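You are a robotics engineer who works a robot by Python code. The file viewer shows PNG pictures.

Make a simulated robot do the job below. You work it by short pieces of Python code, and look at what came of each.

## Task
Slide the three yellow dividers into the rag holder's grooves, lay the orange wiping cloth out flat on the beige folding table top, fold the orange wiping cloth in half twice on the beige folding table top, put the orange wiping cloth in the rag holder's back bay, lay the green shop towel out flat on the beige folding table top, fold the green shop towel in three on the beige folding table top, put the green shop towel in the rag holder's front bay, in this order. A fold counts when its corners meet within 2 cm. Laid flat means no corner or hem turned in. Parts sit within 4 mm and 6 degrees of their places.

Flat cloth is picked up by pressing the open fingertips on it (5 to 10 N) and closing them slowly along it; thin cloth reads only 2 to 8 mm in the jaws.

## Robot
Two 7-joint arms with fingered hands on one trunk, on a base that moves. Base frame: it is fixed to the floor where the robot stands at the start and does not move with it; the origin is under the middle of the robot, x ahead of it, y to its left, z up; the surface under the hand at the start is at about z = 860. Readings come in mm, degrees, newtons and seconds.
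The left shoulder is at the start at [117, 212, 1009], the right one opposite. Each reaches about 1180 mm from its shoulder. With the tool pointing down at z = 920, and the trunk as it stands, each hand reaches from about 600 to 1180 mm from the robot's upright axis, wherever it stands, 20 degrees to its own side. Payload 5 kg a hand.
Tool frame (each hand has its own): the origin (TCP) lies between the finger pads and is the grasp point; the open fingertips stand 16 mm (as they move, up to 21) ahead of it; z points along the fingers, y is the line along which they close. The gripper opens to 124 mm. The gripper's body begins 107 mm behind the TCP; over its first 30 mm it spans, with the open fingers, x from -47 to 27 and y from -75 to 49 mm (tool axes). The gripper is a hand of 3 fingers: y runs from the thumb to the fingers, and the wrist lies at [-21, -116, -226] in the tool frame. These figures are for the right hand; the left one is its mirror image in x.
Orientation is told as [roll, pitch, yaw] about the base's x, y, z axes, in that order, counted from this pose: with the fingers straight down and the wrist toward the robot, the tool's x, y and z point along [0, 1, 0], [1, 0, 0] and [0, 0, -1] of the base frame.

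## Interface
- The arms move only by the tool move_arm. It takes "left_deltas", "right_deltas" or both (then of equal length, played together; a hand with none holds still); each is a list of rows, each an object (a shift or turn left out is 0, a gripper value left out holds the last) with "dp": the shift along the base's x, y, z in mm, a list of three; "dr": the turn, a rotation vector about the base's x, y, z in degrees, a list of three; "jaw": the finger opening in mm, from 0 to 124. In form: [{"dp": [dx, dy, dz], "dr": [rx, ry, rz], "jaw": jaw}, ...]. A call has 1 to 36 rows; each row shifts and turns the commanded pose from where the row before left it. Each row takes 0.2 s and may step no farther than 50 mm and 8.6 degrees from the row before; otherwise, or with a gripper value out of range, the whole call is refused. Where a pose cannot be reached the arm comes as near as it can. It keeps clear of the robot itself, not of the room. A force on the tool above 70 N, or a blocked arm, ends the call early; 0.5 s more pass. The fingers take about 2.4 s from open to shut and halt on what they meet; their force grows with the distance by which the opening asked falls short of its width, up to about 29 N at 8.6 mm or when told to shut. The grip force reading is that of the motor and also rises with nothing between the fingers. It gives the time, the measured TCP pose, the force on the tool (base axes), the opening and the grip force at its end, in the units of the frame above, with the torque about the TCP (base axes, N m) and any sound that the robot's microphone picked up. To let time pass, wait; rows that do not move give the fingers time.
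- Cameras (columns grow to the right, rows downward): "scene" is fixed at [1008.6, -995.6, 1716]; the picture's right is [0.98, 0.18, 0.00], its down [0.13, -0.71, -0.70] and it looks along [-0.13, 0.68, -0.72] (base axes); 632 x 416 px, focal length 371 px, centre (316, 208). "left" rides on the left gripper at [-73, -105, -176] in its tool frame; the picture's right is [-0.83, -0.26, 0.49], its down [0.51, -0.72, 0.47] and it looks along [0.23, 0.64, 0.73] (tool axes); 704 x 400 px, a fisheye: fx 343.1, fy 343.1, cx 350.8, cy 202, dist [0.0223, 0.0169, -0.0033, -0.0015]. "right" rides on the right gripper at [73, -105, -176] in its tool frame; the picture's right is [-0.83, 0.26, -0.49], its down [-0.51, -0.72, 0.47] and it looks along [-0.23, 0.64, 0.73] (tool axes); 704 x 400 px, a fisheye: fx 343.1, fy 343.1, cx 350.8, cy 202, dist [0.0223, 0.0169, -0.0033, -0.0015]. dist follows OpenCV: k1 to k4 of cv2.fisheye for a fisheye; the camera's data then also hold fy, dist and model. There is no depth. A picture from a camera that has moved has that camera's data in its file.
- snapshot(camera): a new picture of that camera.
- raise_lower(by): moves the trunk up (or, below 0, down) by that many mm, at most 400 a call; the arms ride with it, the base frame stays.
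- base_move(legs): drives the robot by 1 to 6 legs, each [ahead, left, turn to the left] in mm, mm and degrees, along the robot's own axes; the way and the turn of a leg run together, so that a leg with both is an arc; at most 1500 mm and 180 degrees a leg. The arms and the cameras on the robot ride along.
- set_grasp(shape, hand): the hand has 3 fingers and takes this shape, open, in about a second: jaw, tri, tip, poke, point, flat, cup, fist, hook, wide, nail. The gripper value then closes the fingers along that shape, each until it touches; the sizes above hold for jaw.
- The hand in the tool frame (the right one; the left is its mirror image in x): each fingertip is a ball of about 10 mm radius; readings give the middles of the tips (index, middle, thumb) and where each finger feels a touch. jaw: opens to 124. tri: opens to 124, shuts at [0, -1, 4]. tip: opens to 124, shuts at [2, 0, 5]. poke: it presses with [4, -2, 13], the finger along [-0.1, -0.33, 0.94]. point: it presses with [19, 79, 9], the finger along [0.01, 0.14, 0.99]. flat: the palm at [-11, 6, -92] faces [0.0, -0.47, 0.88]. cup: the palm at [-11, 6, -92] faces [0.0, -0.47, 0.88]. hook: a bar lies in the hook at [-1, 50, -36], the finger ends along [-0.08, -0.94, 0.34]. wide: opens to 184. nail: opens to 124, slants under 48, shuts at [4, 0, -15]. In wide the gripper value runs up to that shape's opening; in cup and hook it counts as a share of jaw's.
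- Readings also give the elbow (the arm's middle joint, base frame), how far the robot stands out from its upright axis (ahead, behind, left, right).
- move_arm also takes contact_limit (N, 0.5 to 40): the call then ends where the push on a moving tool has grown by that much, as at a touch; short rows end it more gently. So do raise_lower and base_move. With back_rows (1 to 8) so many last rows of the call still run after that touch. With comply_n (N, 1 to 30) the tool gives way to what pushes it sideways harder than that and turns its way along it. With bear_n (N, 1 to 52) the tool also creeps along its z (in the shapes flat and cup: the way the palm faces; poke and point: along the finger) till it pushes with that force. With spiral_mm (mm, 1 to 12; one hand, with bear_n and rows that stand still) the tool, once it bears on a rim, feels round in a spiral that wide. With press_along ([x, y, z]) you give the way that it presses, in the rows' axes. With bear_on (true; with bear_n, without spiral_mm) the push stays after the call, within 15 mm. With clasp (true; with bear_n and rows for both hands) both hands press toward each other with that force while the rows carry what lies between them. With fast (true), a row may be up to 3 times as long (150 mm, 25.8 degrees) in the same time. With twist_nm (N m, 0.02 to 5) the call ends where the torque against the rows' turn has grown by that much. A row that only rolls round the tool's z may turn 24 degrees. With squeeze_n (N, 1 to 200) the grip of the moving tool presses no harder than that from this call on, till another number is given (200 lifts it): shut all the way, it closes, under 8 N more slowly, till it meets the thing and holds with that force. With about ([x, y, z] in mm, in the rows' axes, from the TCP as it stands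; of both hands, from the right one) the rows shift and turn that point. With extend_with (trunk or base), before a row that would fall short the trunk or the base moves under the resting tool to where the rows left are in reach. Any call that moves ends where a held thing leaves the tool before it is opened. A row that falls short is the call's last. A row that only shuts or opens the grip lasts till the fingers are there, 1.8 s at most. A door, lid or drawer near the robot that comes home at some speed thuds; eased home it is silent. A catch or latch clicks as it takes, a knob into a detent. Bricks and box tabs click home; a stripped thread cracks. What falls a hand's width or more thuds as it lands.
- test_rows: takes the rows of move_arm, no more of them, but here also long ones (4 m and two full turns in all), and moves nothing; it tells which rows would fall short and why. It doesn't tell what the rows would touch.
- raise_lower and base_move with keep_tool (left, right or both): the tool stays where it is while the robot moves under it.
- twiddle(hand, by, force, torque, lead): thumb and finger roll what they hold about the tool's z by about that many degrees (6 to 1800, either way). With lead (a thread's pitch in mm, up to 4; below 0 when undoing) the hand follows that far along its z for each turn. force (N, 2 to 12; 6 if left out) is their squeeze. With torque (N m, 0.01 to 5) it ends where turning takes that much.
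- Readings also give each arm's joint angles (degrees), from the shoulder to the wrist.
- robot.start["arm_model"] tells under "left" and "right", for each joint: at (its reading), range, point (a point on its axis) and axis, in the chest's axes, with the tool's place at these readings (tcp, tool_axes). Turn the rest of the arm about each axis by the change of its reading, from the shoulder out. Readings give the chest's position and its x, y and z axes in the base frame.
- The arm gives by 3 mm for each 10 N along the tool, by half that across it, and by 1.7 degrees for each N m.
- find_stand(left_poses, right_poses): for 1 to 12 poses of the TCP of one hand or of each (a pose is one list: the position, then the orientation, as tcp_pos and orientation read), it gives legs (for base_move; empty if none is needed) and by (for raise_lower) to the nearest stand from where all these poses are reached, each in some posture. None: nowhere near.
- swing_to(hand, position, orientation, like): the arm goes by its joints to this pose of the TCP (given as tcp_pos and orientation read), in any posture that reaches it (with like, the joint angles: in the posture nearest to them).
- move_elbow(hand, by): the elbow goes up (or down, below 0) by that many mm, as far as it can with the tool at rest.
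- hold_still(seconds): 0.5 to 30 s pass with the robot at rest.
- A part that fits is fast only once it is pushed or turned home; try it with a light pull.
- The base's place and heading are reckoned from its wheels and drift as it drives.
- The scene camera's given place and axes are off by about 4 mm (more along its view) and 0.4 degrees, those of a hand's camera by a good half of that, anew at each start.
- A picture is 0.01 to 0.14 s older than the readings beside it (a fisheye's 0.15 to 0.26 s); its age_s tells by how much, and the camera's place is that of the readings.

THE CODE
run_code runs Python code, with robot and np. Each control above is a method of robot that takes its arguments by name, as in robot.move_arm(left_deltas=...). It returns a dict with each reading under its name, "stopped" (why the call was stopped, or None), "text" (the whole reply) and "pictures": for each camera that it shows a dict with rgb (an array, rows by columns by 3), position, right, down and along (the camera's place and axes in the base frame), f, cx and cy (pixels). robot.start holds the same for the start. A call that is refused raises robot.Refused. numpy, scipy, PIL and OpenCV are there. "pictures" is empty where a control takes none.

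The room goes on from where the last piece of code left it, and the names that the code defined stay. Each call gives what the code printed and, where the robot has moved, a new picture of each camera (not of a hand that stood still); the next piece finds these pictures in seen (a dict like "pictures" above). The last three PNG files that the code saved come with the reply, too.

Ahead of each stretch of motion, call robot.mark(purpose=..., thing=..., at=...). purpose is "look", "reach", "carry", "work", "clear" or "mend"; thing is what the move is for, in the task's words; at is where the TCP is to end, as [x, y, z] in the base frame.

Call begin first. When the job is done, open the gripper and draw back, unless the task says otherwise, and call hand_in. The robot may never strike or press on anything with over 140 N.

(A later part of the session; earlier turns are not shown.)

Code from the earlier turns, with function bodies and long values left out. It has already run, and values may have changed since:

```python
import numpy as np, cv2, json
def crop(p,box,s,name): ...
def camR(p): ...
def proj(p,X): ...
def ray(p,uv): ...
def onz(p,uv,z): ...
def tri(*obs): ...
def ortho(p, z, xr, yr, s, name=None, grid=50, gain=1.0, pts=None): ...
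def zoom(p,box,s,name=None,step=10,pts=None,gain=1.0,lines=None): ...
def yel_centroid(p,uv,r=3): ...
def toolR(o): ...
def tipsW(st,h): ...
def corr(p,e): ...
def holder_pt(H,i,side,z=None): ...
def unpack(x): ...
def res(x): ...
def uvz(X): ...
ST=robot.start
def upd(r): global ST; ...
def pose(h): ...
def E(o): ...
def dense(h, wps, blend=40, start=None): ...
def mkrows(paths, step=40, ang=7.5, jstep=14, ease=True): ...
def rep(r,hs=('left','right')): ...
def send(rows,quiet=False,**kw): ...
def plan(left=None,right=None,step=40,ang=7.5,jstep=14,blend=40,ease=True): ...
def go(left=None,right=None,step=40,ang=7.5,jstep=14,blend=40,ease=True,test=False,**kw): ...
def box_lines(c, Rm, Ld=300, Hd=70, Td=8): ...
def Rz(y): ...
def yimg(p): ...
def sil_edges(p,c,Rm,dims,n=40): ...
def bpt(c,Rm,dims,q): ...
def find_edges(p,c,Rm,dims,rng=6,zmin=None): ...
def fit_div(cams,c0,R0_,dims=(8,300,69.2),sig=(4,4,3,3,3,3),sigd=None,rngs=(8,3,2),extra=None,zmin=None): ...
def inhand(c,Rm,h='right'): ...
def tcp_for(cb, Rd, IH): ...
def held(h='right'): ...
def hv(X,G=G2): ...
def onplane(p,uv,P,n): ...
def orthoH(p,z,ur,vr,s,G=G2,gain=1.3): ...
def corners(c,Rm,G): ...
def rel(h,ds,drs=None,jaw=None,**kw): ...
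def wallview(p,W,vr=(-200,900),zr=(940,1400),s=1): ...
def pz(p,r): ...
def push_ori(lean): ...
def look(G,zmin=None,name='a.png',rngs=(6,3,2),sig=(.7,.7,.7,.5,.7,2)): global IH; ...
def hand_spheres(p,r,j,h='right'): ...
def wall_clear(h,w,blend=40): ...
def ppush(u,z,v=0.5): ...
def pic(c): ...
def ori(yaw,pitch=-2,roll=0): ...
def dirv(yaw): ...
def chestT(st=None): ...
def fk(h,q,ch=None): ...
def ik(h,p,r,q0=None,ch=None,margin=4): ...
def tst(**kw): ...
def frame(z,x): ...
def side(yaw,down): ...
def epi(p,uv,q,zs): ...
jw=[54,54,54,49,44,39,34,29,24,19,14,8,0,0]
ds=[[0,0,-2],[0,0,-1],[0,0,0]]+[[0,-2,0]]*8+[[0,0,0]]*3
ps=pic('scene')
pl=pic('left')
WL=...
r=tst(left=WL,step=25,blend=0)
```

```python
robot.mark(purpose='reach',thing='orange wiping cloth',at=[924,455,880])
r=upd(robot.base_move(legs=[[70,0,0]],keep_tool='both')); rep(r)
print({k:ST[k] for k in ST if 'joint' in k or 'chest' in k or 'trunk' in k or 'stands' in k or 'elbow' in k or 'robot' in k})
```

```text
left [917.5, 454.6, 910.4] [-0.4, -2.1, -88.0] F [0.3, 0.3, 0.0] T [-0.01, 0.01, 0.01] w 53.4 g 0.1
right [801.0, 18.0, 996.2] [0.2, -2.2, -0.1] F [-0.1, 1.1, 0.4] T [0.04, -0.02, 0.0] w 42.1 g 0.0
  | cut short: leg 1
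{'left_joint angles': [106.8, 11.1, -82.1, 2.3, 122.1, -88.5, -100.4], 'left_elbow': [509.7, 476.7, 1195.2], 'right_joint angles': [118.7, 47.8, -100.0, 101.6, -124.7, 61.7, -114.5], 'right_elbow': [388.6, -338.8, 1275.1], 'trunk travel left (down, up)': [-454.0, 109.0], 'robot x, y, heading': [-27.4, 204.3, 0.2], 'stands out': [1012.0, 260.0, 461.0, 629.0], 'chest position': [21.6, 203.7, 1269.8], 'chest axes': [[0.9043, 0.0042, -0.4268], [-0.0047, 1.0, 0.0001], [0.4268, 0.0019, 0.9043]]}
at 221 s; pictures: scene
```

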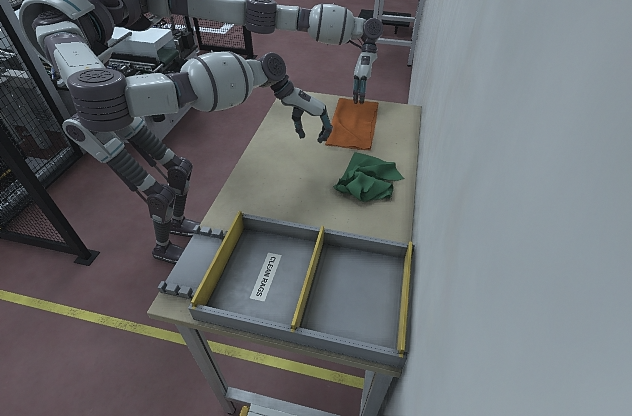

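```python
r=upd(robot.base_move(legs=[[67,0,0]])); rep(r)
print({k:ST[k] for k in ST if 'joint' in k or 'robot' in k})
ps=pic('scene'); pr=pic('right'); pl=pic('left')
ortho(pl,864,(780,1060),(130,540),2.4,'o.png',gain=1.8,grid=20,pts=tipsW(ST,'left'))
ortho(pr,864,(780,1060),(130,540),2.4,'o2.png',gain=1.6,grid=20,pts=tipsW(ST,'left'))
WL=[([930,455,902],ori(-90,-2),54),([924,455,883],ori(-90,-2),54),([924,436,878],ori(-90,-2),None),([920,330,975],ori(-90,3),None),([918,200,890],ori(-90,8),None),([918,150,890],ori(-90,-2),None)]
r=tst(left=WL,step=25,blend=0)
```

```text
left [983.5, 457.6, 910.8] [-0.3, -2.1, -87.9] F [0.6, -0.4, 0.2] T [0.01, 0.01, -0.01] w 53.4 g 0.1
right [867.2, 19.8, 997.3] [0.2, -2.3, 0.0] F [-0.8, -0.2, 0.7] T [-0.01, -0.03, -0.01] w 42.4 g 0.1
{'left_joint angles': [106.9, 11.1, -82.2, 2.4, 122.1, -88.5, -100.3], 'right_joint angles': [118.7, 47.8, -99.9, 101.6, -124.6, 61.7, -114.5], 'robot x, y, heading': [36.8, 205.2, 0.4]}
21 rows: left hand would fall short: row 1, 2, 3, 4, 5, 7, 8, 9, 10, 11, 18 (row 1: joint 4 at its end (1 is at the shoulder); short by 6.0 mm and 0.0 degrees; another posture of the arm reaches the last pose; with extend_with the robot looks for a place from which the
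at 222 s; pictures: scene, right, left, o.png, o2.png
```

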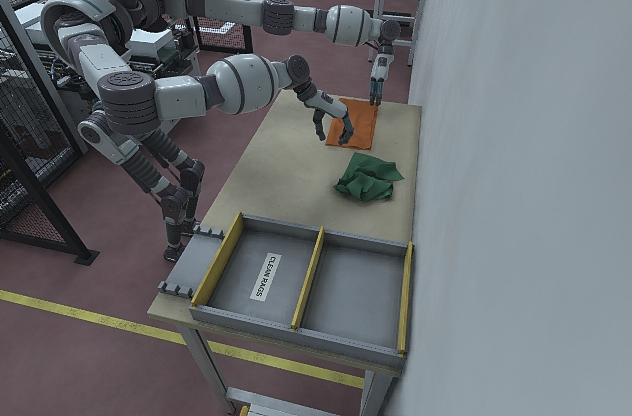

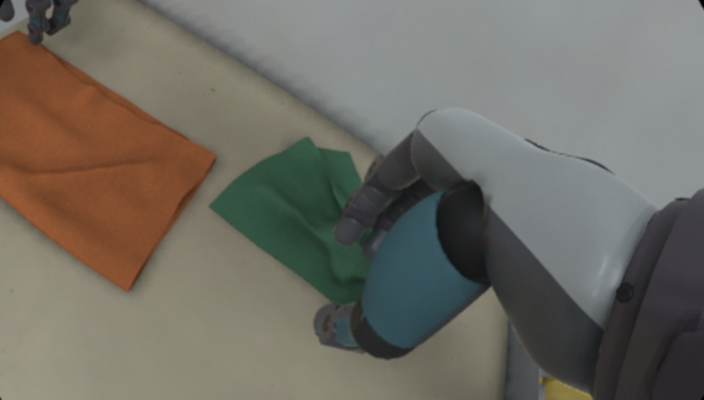

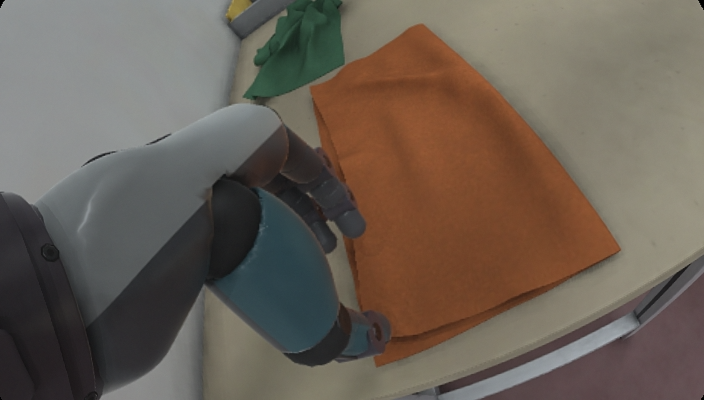

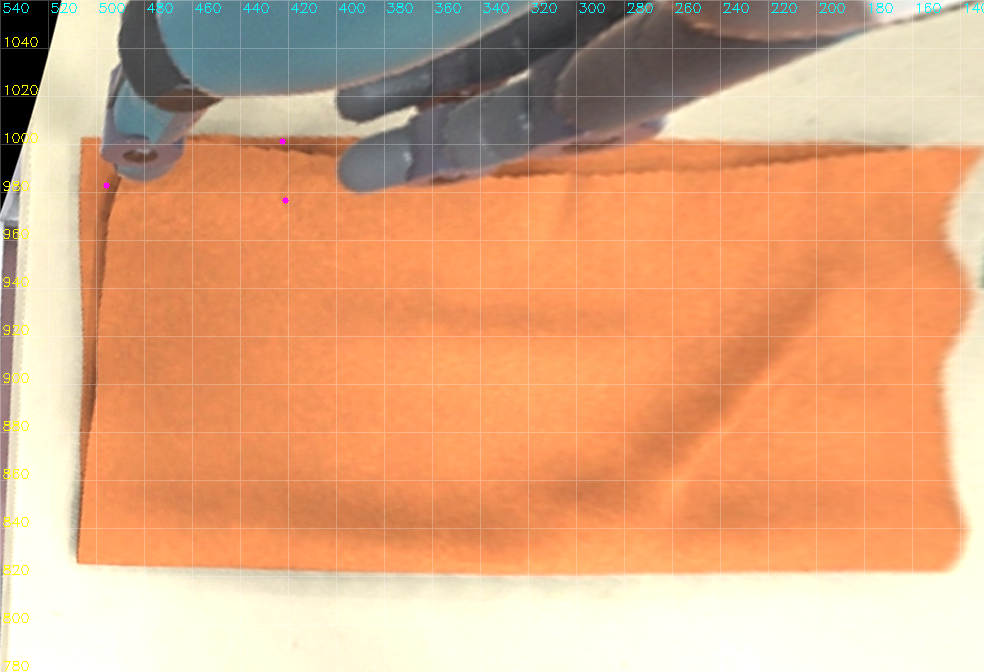

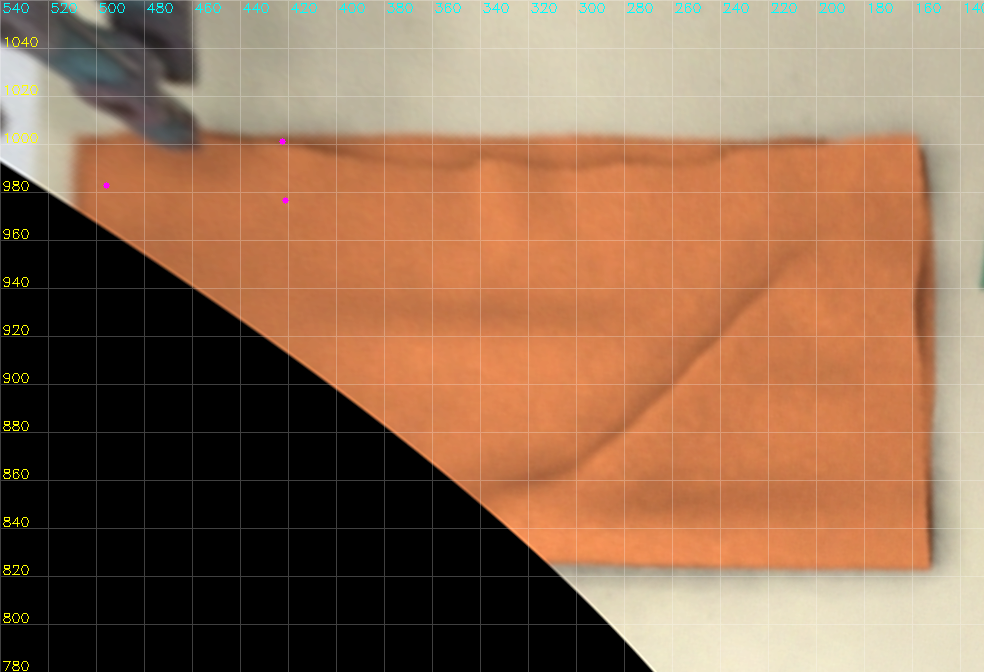

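```python
q0=np.array(ST['left_joint angles'])
Pt=np.array([924,455,915.])
q1,e=ik('left',Pt,ori(-90,-2),q0=[101,31,-80,44,119,-76,-85]); print(q1,e)
for s in np.linspace(0,1,7):
    P,Rm,_=fk('left',q0+(q1-q0)*s); print(round(s,2),P.round(1),np.round(Rm[:,2],2))
```

```text
[102.75  33.72 -80.21  49.24 118.98 -77.25 -81.41] 0.0016084628492251344
0.0 [983.1 457.6 912.3] [-0.   -0.03 -1.  ]
0.17 [982.6 459.5 909.6] [-0.01 -0.03 -1.  ]
0.33 [978.4 460.4 908.2] [-0.01 -0.03 -1.  ]
0.5 [970.5 460.4 908.1] [-0.01 -0.03 -1.  ]
0.67 [958.8 459.5 909.2] [-0.01 -0.03 -1.  ]
0.83 [943.3 457.7 911.6] [-0.   -0.03 -1.  ]
1.0 [924. 455. 915.] [ 0.   -0.03 -1.  ]
at 222 s; pictures: none, as the robot has not moved
```

```python
print(ST['left_orientation'], ori(-90,-2).as_euler('xyz',degrees=True))
r=upd(robot.swing_to(hand='left',position=Pt.tolist(),orientation=ori(-90,-2).as_euler('xyz',degrees=True).tolist(),like=q1.tolist())); rep(r,['left']); print(ST['left_joint angles'])
WL=[([924,454,883],ori(-90,-2),54),([924,436,878],ori(-90,-2),None),([920,330,975],ori(-90,3),None),([918,200,890],ori(-90,8),None),([918,150,890],ori(-90,-2),None)]
r=tst(left=WL,step=25,blend=0); print(r['text'])
```

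```text
[-0.3, -2.1, -87.9] [  0.  -2. -90.]
left [923.7, 455.3, 915.4] [0.1, -2.0, -90.1] F [0.4, -0.8, -0.1] T [-0.03, -0.06, -0.02] w 53.4 g 0.2
[102.6, 34.0, -80.1, 49.8, 118.9, -77.1, -81.4]
20 rows: every row is in reach
every row is in reach
left fingertips at the last pose, as now bent (base frame): [[910.0, 114.0, 886.0], [935.0, 114.0, 886.0], [918.0, 188.0, 885.0]]
at 225 s; pictures: scene, left
```

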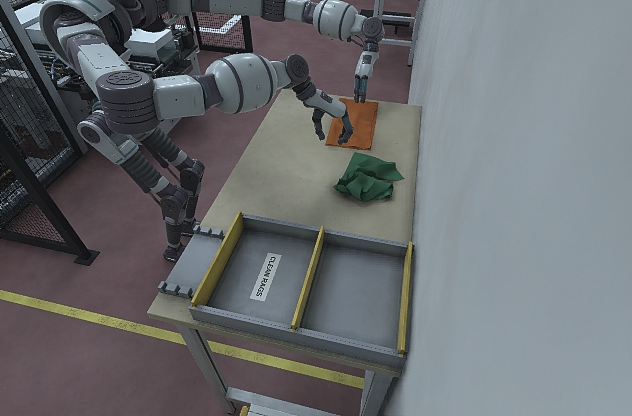

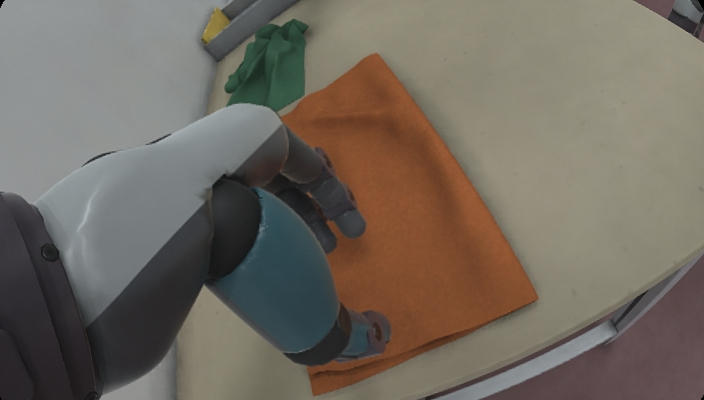

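```python
robot.mark(purpose='reach',thing='orange wiping cloth',at=[924,454,880])
r=rel('left',[[0,-0.5,-9],[0,-0.5,-12],[0,-0.5,-8],[0,0,-3]],jaw=54,quiet=True)
print(tipsW(ST,'left'))
robot.mark(purpose='work',thing='orange wiping cloth',at=[924,437,878])
jw=[54,54,54,49,44,39,34,29,24,19,14,8,0,0]
ds=[[0,0,-2],[0,0,-1],[0,0,0]]+[[0,-2,0]]*8+[[0,0,0]]*3
r=rel('left',ds,jaw=jw,bear_n=7,squeeze_n=16)
print(tipsW(ST,'left'))
ps=pic('scene'); pr=pic('right'); pl=pic('left')
zoom(ps,(310,85,400,160),11,'z2.png',gain=1.5)
zoom(pl,(280,180,560,400),4,'z.png',gain=2.0,step=20)
```

```text
[[915.12 419.36 877.91]
 [939.72 419.65 878.44]
 [924.5  493.46 877.91]]
left [924.2, 437.0, 879.5] [0.2, -1.8, -90.1] F [0.5, 1.1, 7.0] T [0.17, 0.01, 0.01] w 0.0 g 9.5
  | left joints allow a turn about the tool's z of: [30.0, -230.0]
[[915.41 430.85 874.26]
 [940.31 430.59 873.95]
 [925.24 450.54 874.28]]
at 229 s; pictures: scene, left, z2.png, z.png
```

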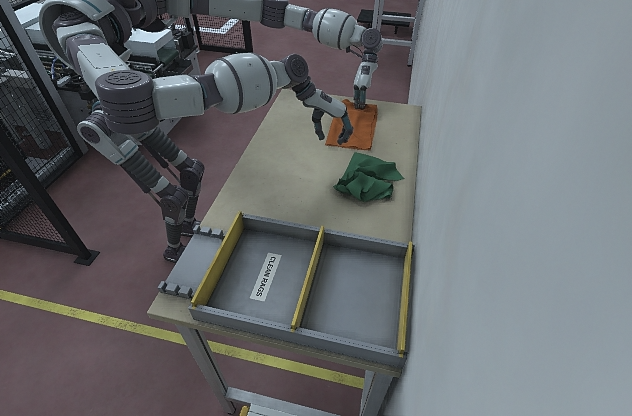

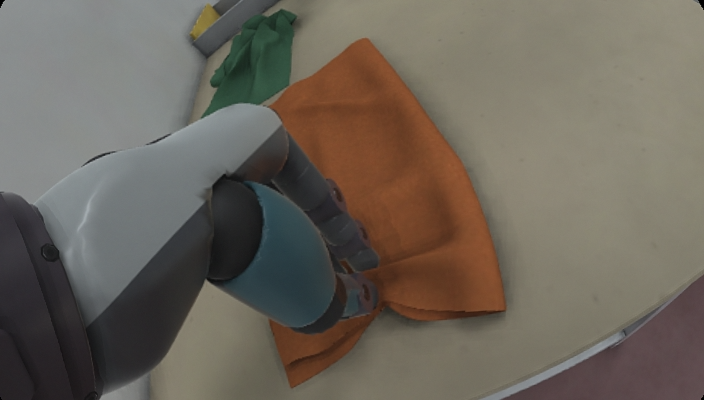

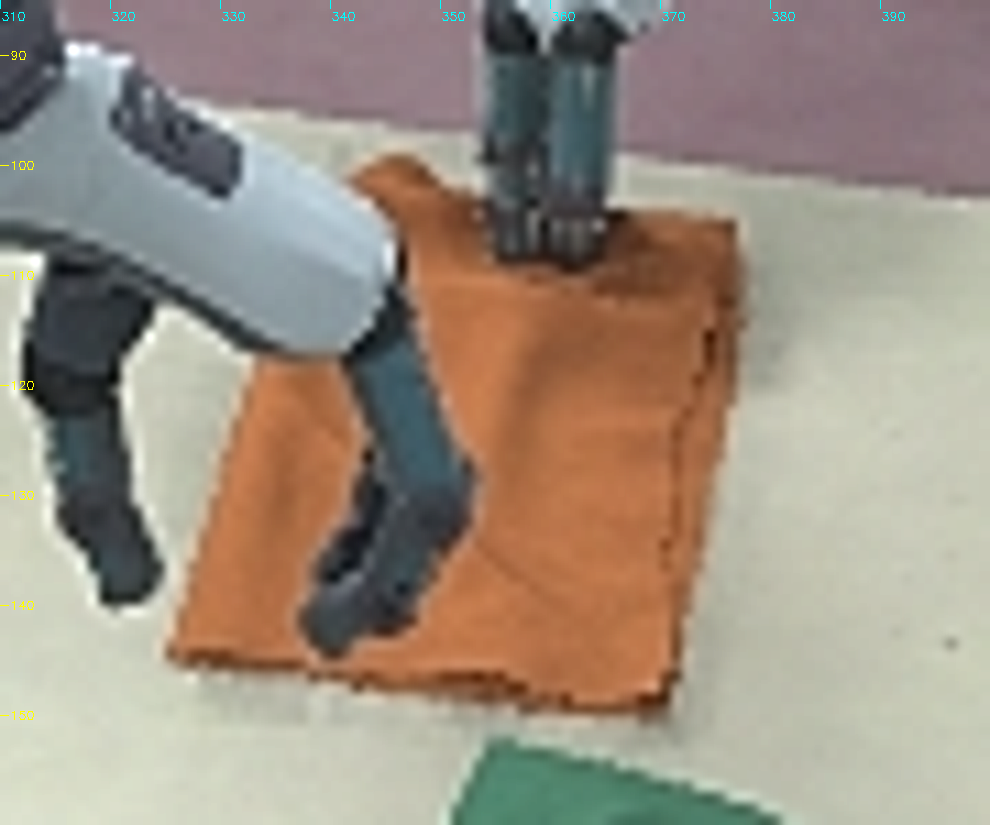

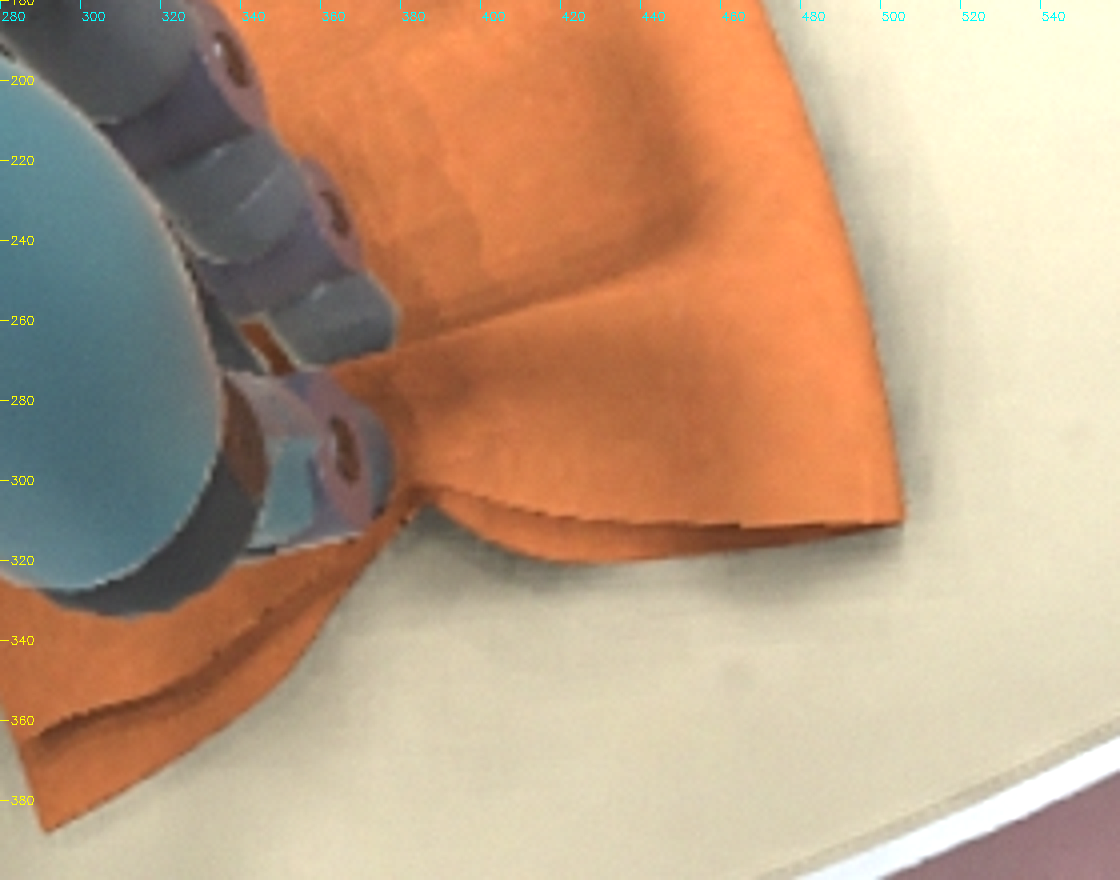

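```python
print(r['text'])
zoom(pr,(0,0,200,160),5.5,'z.png',gain=1.7,step=20)
zoom(ps,(335,92,385,125),22,'z2.png',gain=1.5,step=5)
zoom(pl,(300,220,420,340),9,'z3.png',gain=2.0,step=10)
```

```text
clock: 229.0
left_tcp_pos: [924.2, 437.0, 879.5]
left_orientation: [0.2, -1.8, -90.1]
left_force: [0.5, 1.1, 7.0]
left_mean force: [-0.04, 1.36, 7.01]
left_ft_torque: [0.17, 0.01, 0.01]
left_width: 0.0
left_grasp_force: 9.5
left_shape: jaw
left_fingertips: [[-8.8, 6.0, 5.4], [16.1, 6.2, 5.8], [1.0, -13.7, 4.8]]
left_joint angles: [99.8, 32.0, -78.8, 48.4, 117.0, -75.3, -82.2]
left_elbow: [514.3, 644.3, 1156.9]
right_tcp_pos: [868.3, 19.2, 997.3]
right_orientation: [0.2, -2.3, 0.0]
right_force: [0.5, -0.1, 0.5]
right_mean force: [-0.11, 0.06, 0.04]
right_ft_torque: [0.01, 0.02, 0.01]
right_width: 42.4
right_grasp_force: 0.0
right_shape: jaw
right_fingertips: [[7.6, 31.0, 6.2], [-16.4, 30.9, 5.2], [-0.4, -31.9, 4.4]]
right_joint angles: [118.6, 47.8, -100.0, 101.5, -124.7, 61.6, -114.5]
right_elbow: [457.7, -337.0, 1276.9]
left joints allow a turn about the tool's z of: [30.0, -230.0]
trunk travel left (down, up): [-455.0, 109.0]
robot x, y, heading: [36.8, 205.2, 0.4]
stands out: [956.0, 260.0, 519.0, 629.0]
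chest position: [87.9, 205.3, 1272.4]
chest axes: [[0.9055, 0.0059, -0.4244], [-0.0065, 1.0, 0.0001], [0.4244, 0.0026, 0.9055]]
at 229 s; pictures: z.png, z2.png, z3.png
```

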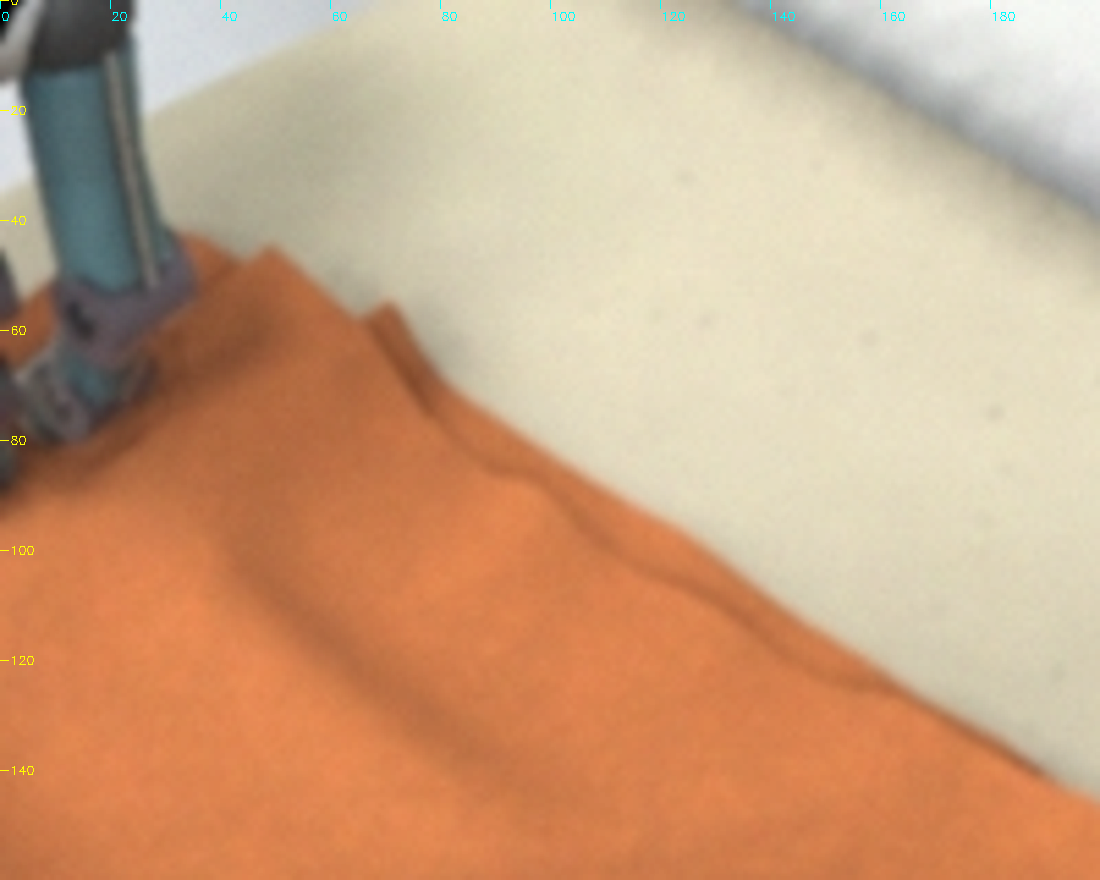

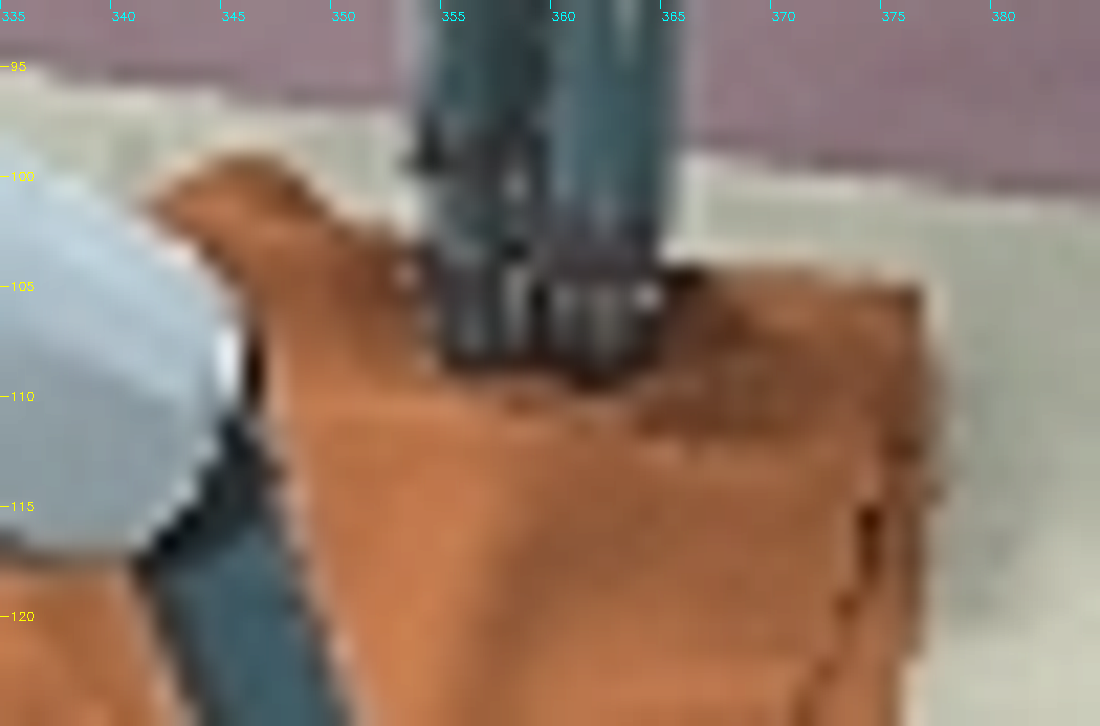

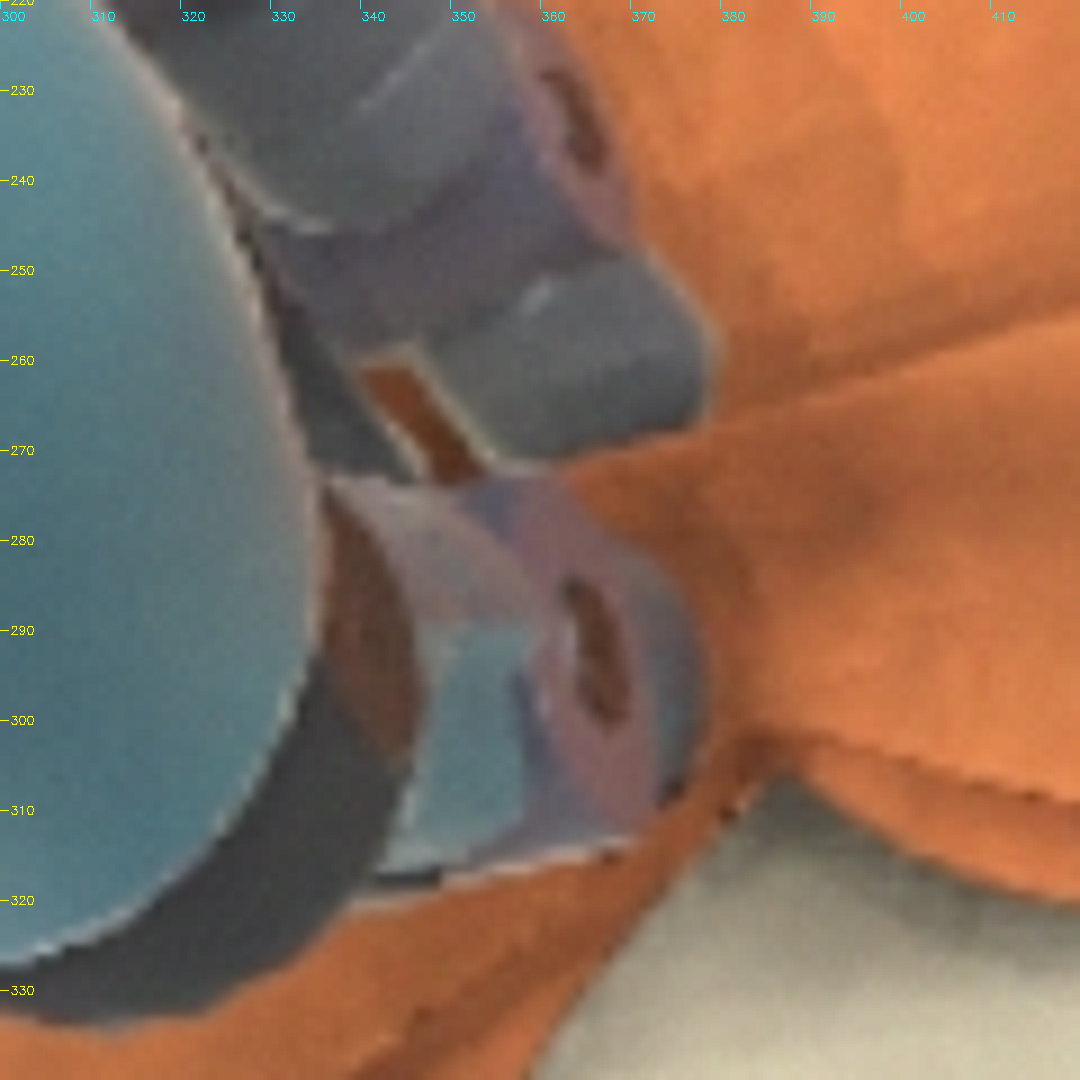

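```python
robot.mark(purpose='mend',thing='orange wiping cloth',at=[924,456,880])
jw=[8,14,20,26,32,38,44,50,54,54]
ds=[[0,2.2,0]]*8+[[0,1.5,0],[0,0,0]]
r=rel('left',ds,jaw=jw,bear_n=4)
print(tipsW(ST,'left'))
ps=pic('scene'); pr=pic('right'); pl=pic('left')
zoom(ps,(310,85,400,160),11,'z2.png',gain=1.5)
zoom(pl,(260,180,560,400),4,'z.png',gain=2.0,step=20)
```

```text
left [923.3, 455.9, 878.3] [0.2, -1.9, -90.2] F [0.3, -1.6, 5.9] T [0.27, 0.02, 0.01] w 58.5 g 3.0
  | left joints allow a turn about the tool's z of: [30.0, -240.0]
[[914.1  420.46 873.84]
 [939.99 419.7  874.65]
 [922.47 501.27 873.59]]
at 232 s; pictures: scene, left, z2.png, z.png
```

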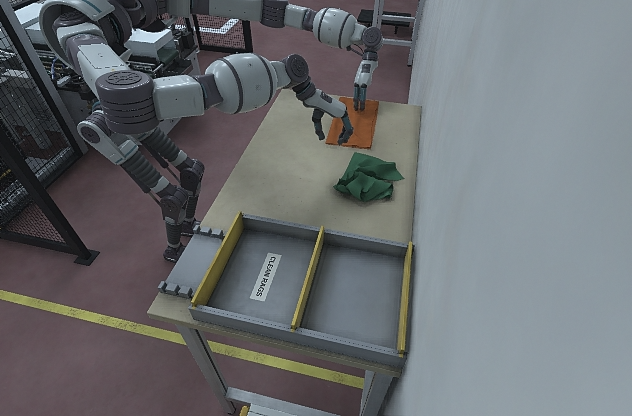

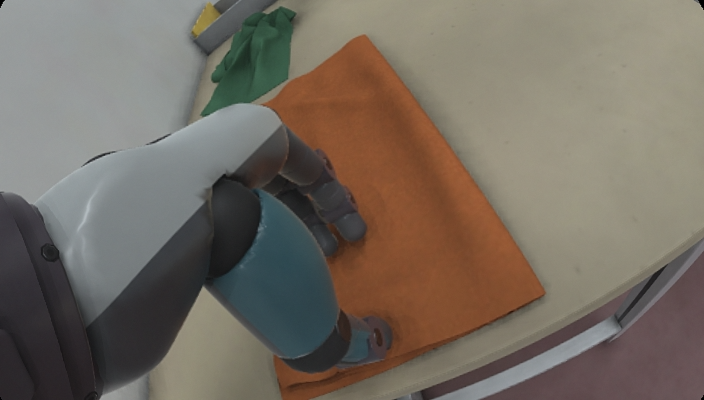

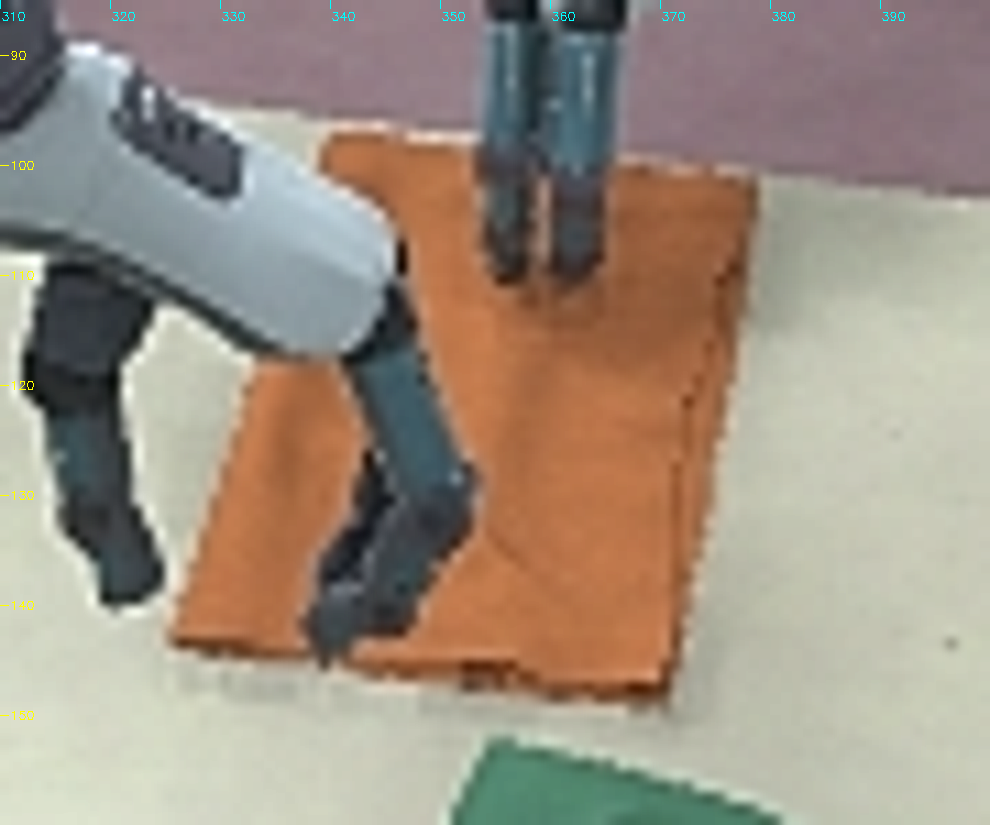

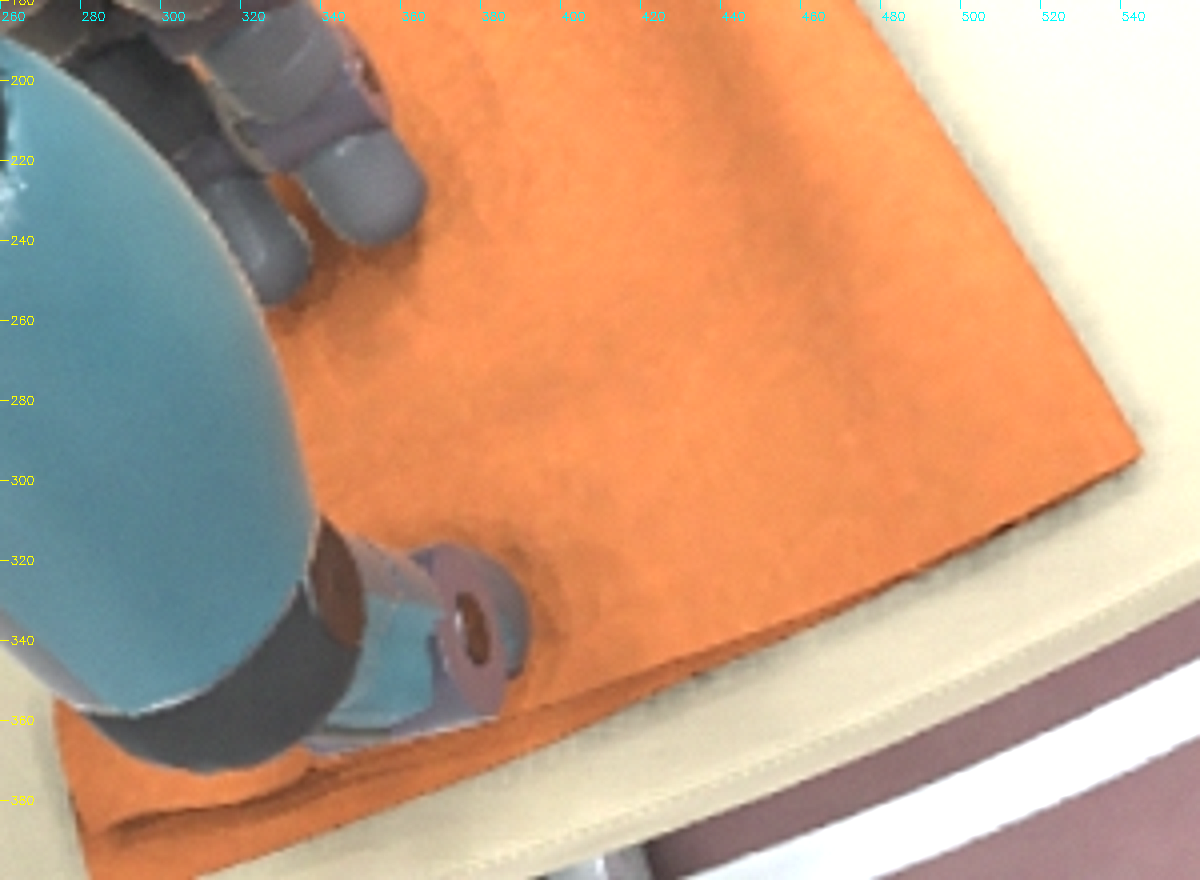

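```python
r=rel('left',[[0,0,0]]*6,drs=[[1,0,0],[1,0,0]]+[[0,0,0]]*4,bear_n=8)
print(tipsW(ST,'left'), r.get('left_mean force'))
```

```text
left [924.3, 456.5, 878.1] [0.2, 0.1, -89.9] F [-0.5, 0.6, 7.8] T [0.21, 0.02, -0.01] w 54.4 g 0.0
  | left joints allow a turn about the tool's z of: [30.0, -240.0]
[[916.18 419.49 873.21]
 [940.68 418.94 873.29]
 [924.35 495.01 873.97]] [0.08, 1.45, 7.42]
at 233 s; pictures: scene, left
```

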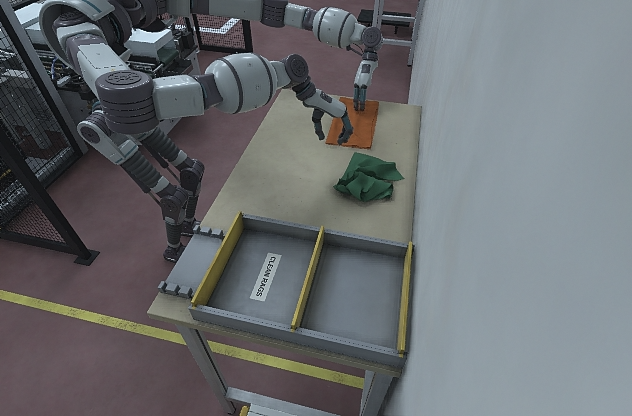

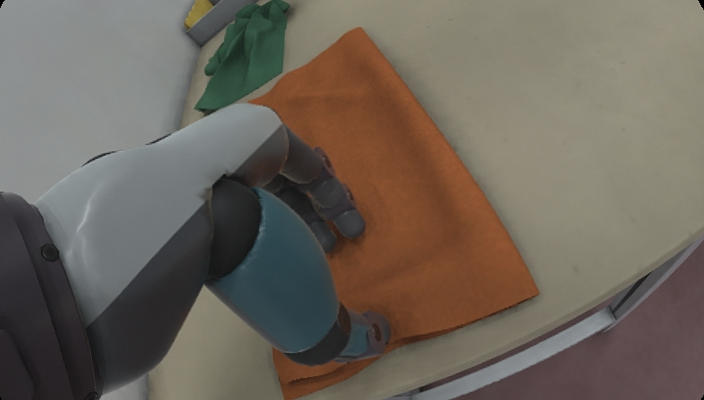

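```python
robot.mark(purpose='work',thing='orange wiping cloth',at=[924,452,878])
jw=[54,54,54,50,46,42,38,34,30,30]
drs=[[1,0,0],[1,0,0],[0,0,0]]+[[0.3,0,0]]*6+[[0,0,0]]
r=rel('left',[[0,0,0]]*3+[[0,-0.5,0]]*6+[[0,0,0]],drs=drs,jaw=jw,bear_n=9,squeeze_n=16)
print(tipsW(ST,'left'), r.get('left_mean force'))
ps=pic('scene'); pr=pic('right'); pl=pic('left')
zoom(pl,(260,180,560,400),4,'z.png',gain=2.0,step=20)
```

```text
left [924.0, 453.5, 877.3] [-0.1, 3.4, -90.1] F [-0.4, 0.8, 10.3] T [-0.18, 0.03, 0.0] w 25.1 g 1.2
  | left joints allow a turn about the tool's z of: [30.0, -230.0]
[[915.86 435.87 872.46]
 [939.65 432.11 870.89]
 [923.73 473.34 875.57]] None
at 236 s; pictures: scene, left, z.png
```

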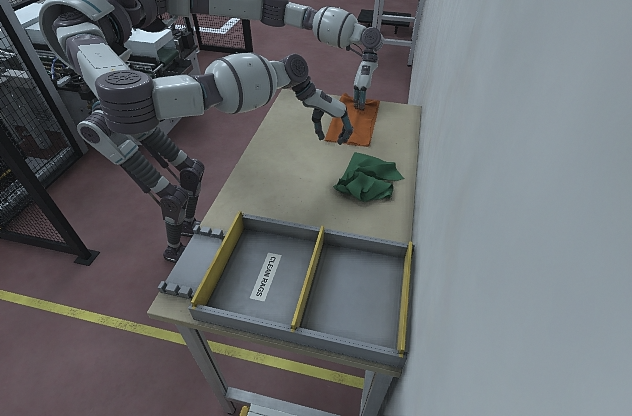

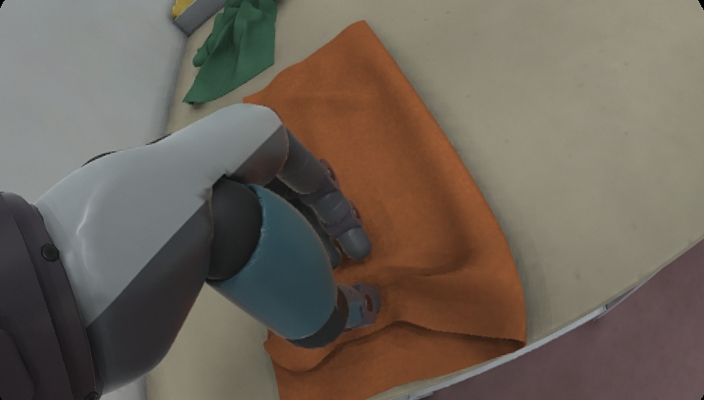

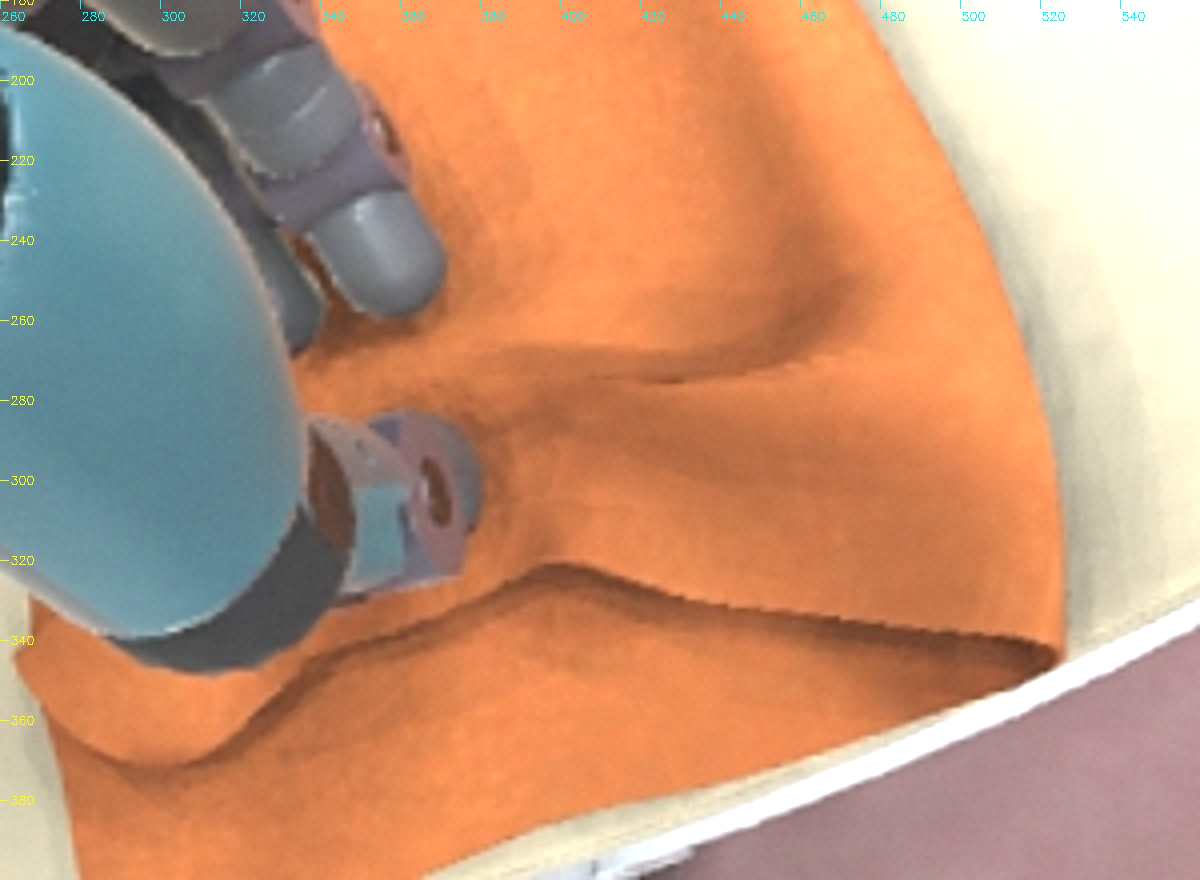

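```python
robot.mark(purpose='mend',thing='orange wiping cloth',at=[924,455,878])
jw=[32,36,40,44,48,52,54,54]
drs=[[-0.35,0,0]]*6+[[0,0,0]]*2
r=rel('left',[[0,0.2,0]]*6+[[0,0,0]]*2,drs=drs,jaw=jw,bear_n=8)
print(tipsW(ST,'left'), r.get('left_mean force'))
ps=pic('scene'); pr=pic('right'); pl=pic('left')
zoom(pl,(260,180,560,400),4,'z.png',gain=1.7,step=20)
ortho(pl,864,(780,1060),(300,560),3.5,'o.png',gain=1.6,grid=20,pts=tipsW(ST,'left'))
```

```text
left [924.5, 452.8, 876.4] [0.2, 1.1, -90.0] F [0.4, -2.4, 7.5] T [-0.28, 0.08, -0.02] w 46.2 g 5.5
  | left joints allow a turn about the tool's z of: [30.0, -230.0]
[[917.11 419.08 872.03]
 [940.42 418.49 871.3 ]
 [923.31 475.05 874.02]] [0.25, 0.7, 10.23]
at 239 s; pictures: scene, left, z.png, o.png
```

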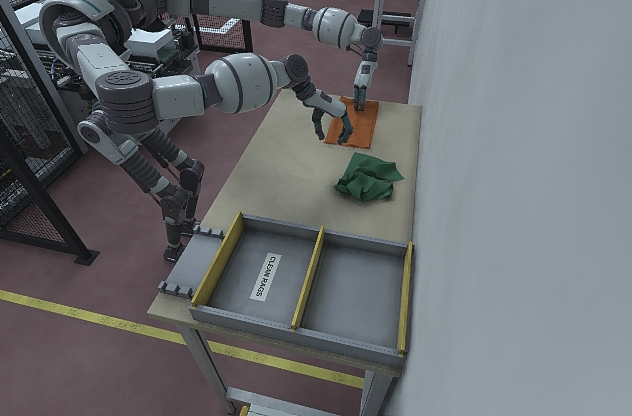

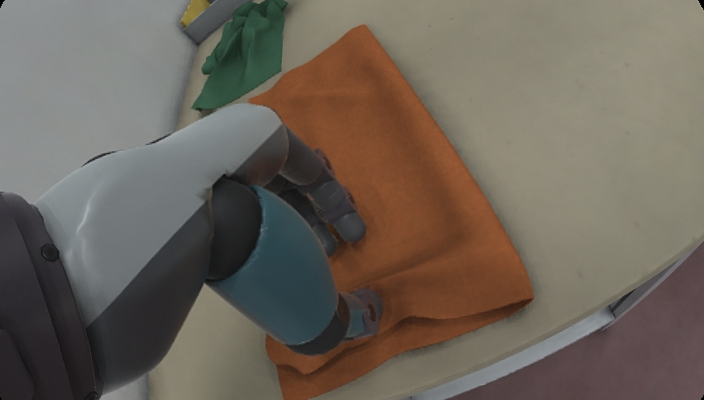

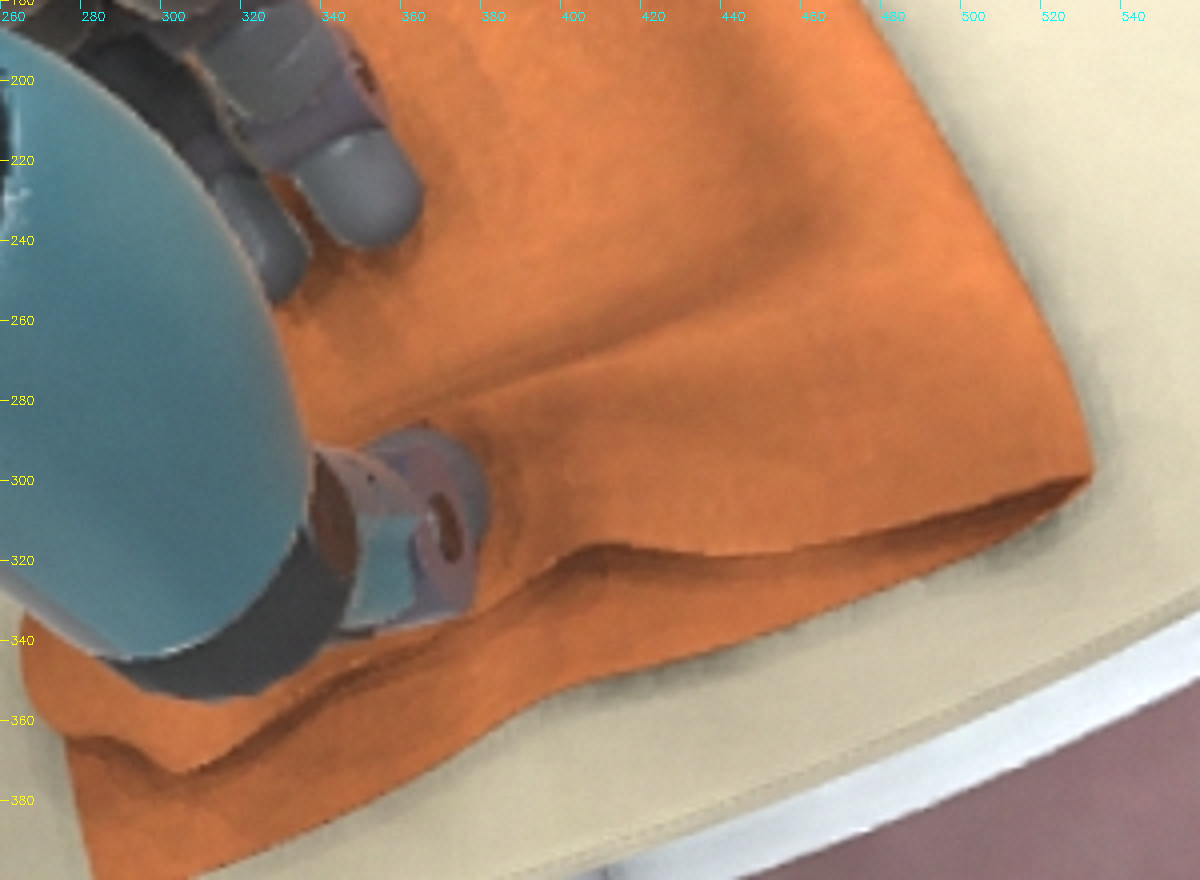

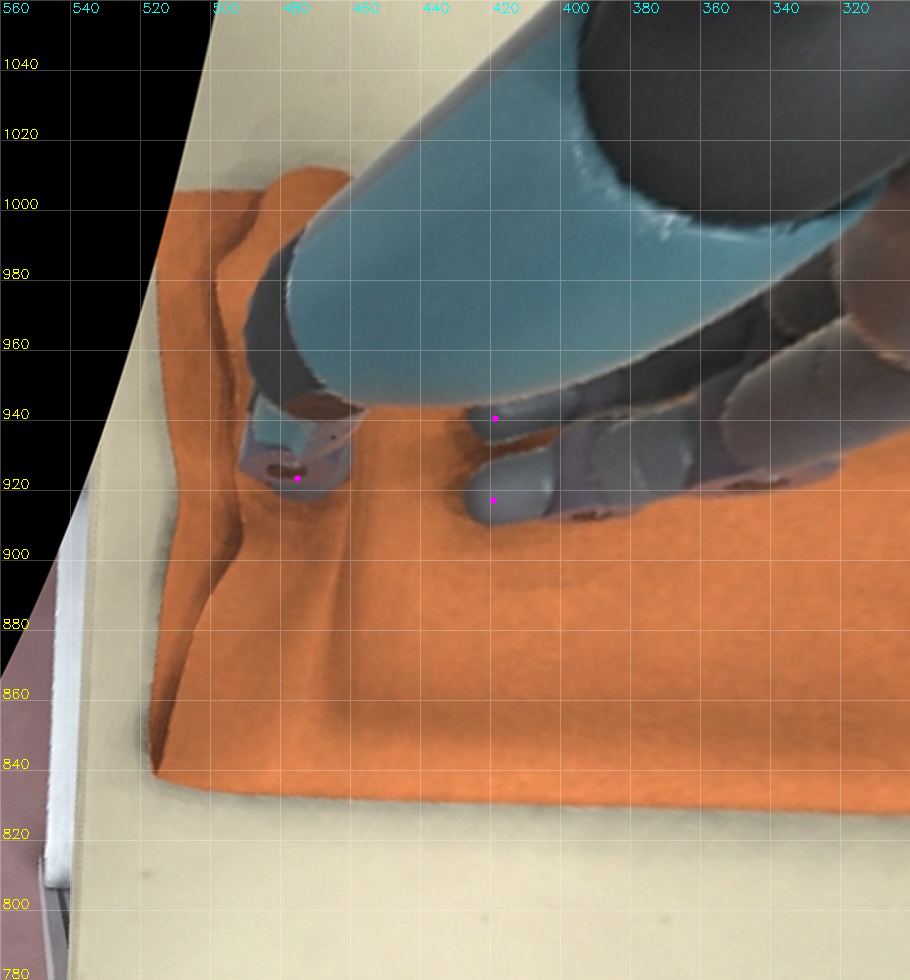

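```python
r=rel('left',[[0,0,0.3]]*3+[[0,0,0]]*2,drs=[[0.5,0,0]]*3+[[0,0,0]]*2)
print(tipsW(ST,'left'), r.get('left_mean force'))
ps=pic('scene'); pr=pic('right'); pl=pic('left')
zoom(pl,(260,180,560,400),4,'z.png',gain=1.7,step=20)
ortho(pl,864,(780,1060),(300,560),3.5,'o.png',gain=1.6,grid=20,pts=tipsW(ST,'left'))
```

```text
left [924.2, 454.0, 877.4] [0.0, 2.4, -89.9] F [1.4, -2.2, 8.5] T [-0.3, 0.04, 0.04] w 43.0 g 0.4
  | left joints allow a turn about the tool's z of: [30.0, -230.0]
[[916.86 420.37 872.29]
 [939.66 422.37 870.87]
 [924.35 482.48 875.99]] [0.85, -1.57, 8.51]
at 240 s; pictures: scene, z.png, o.png
```

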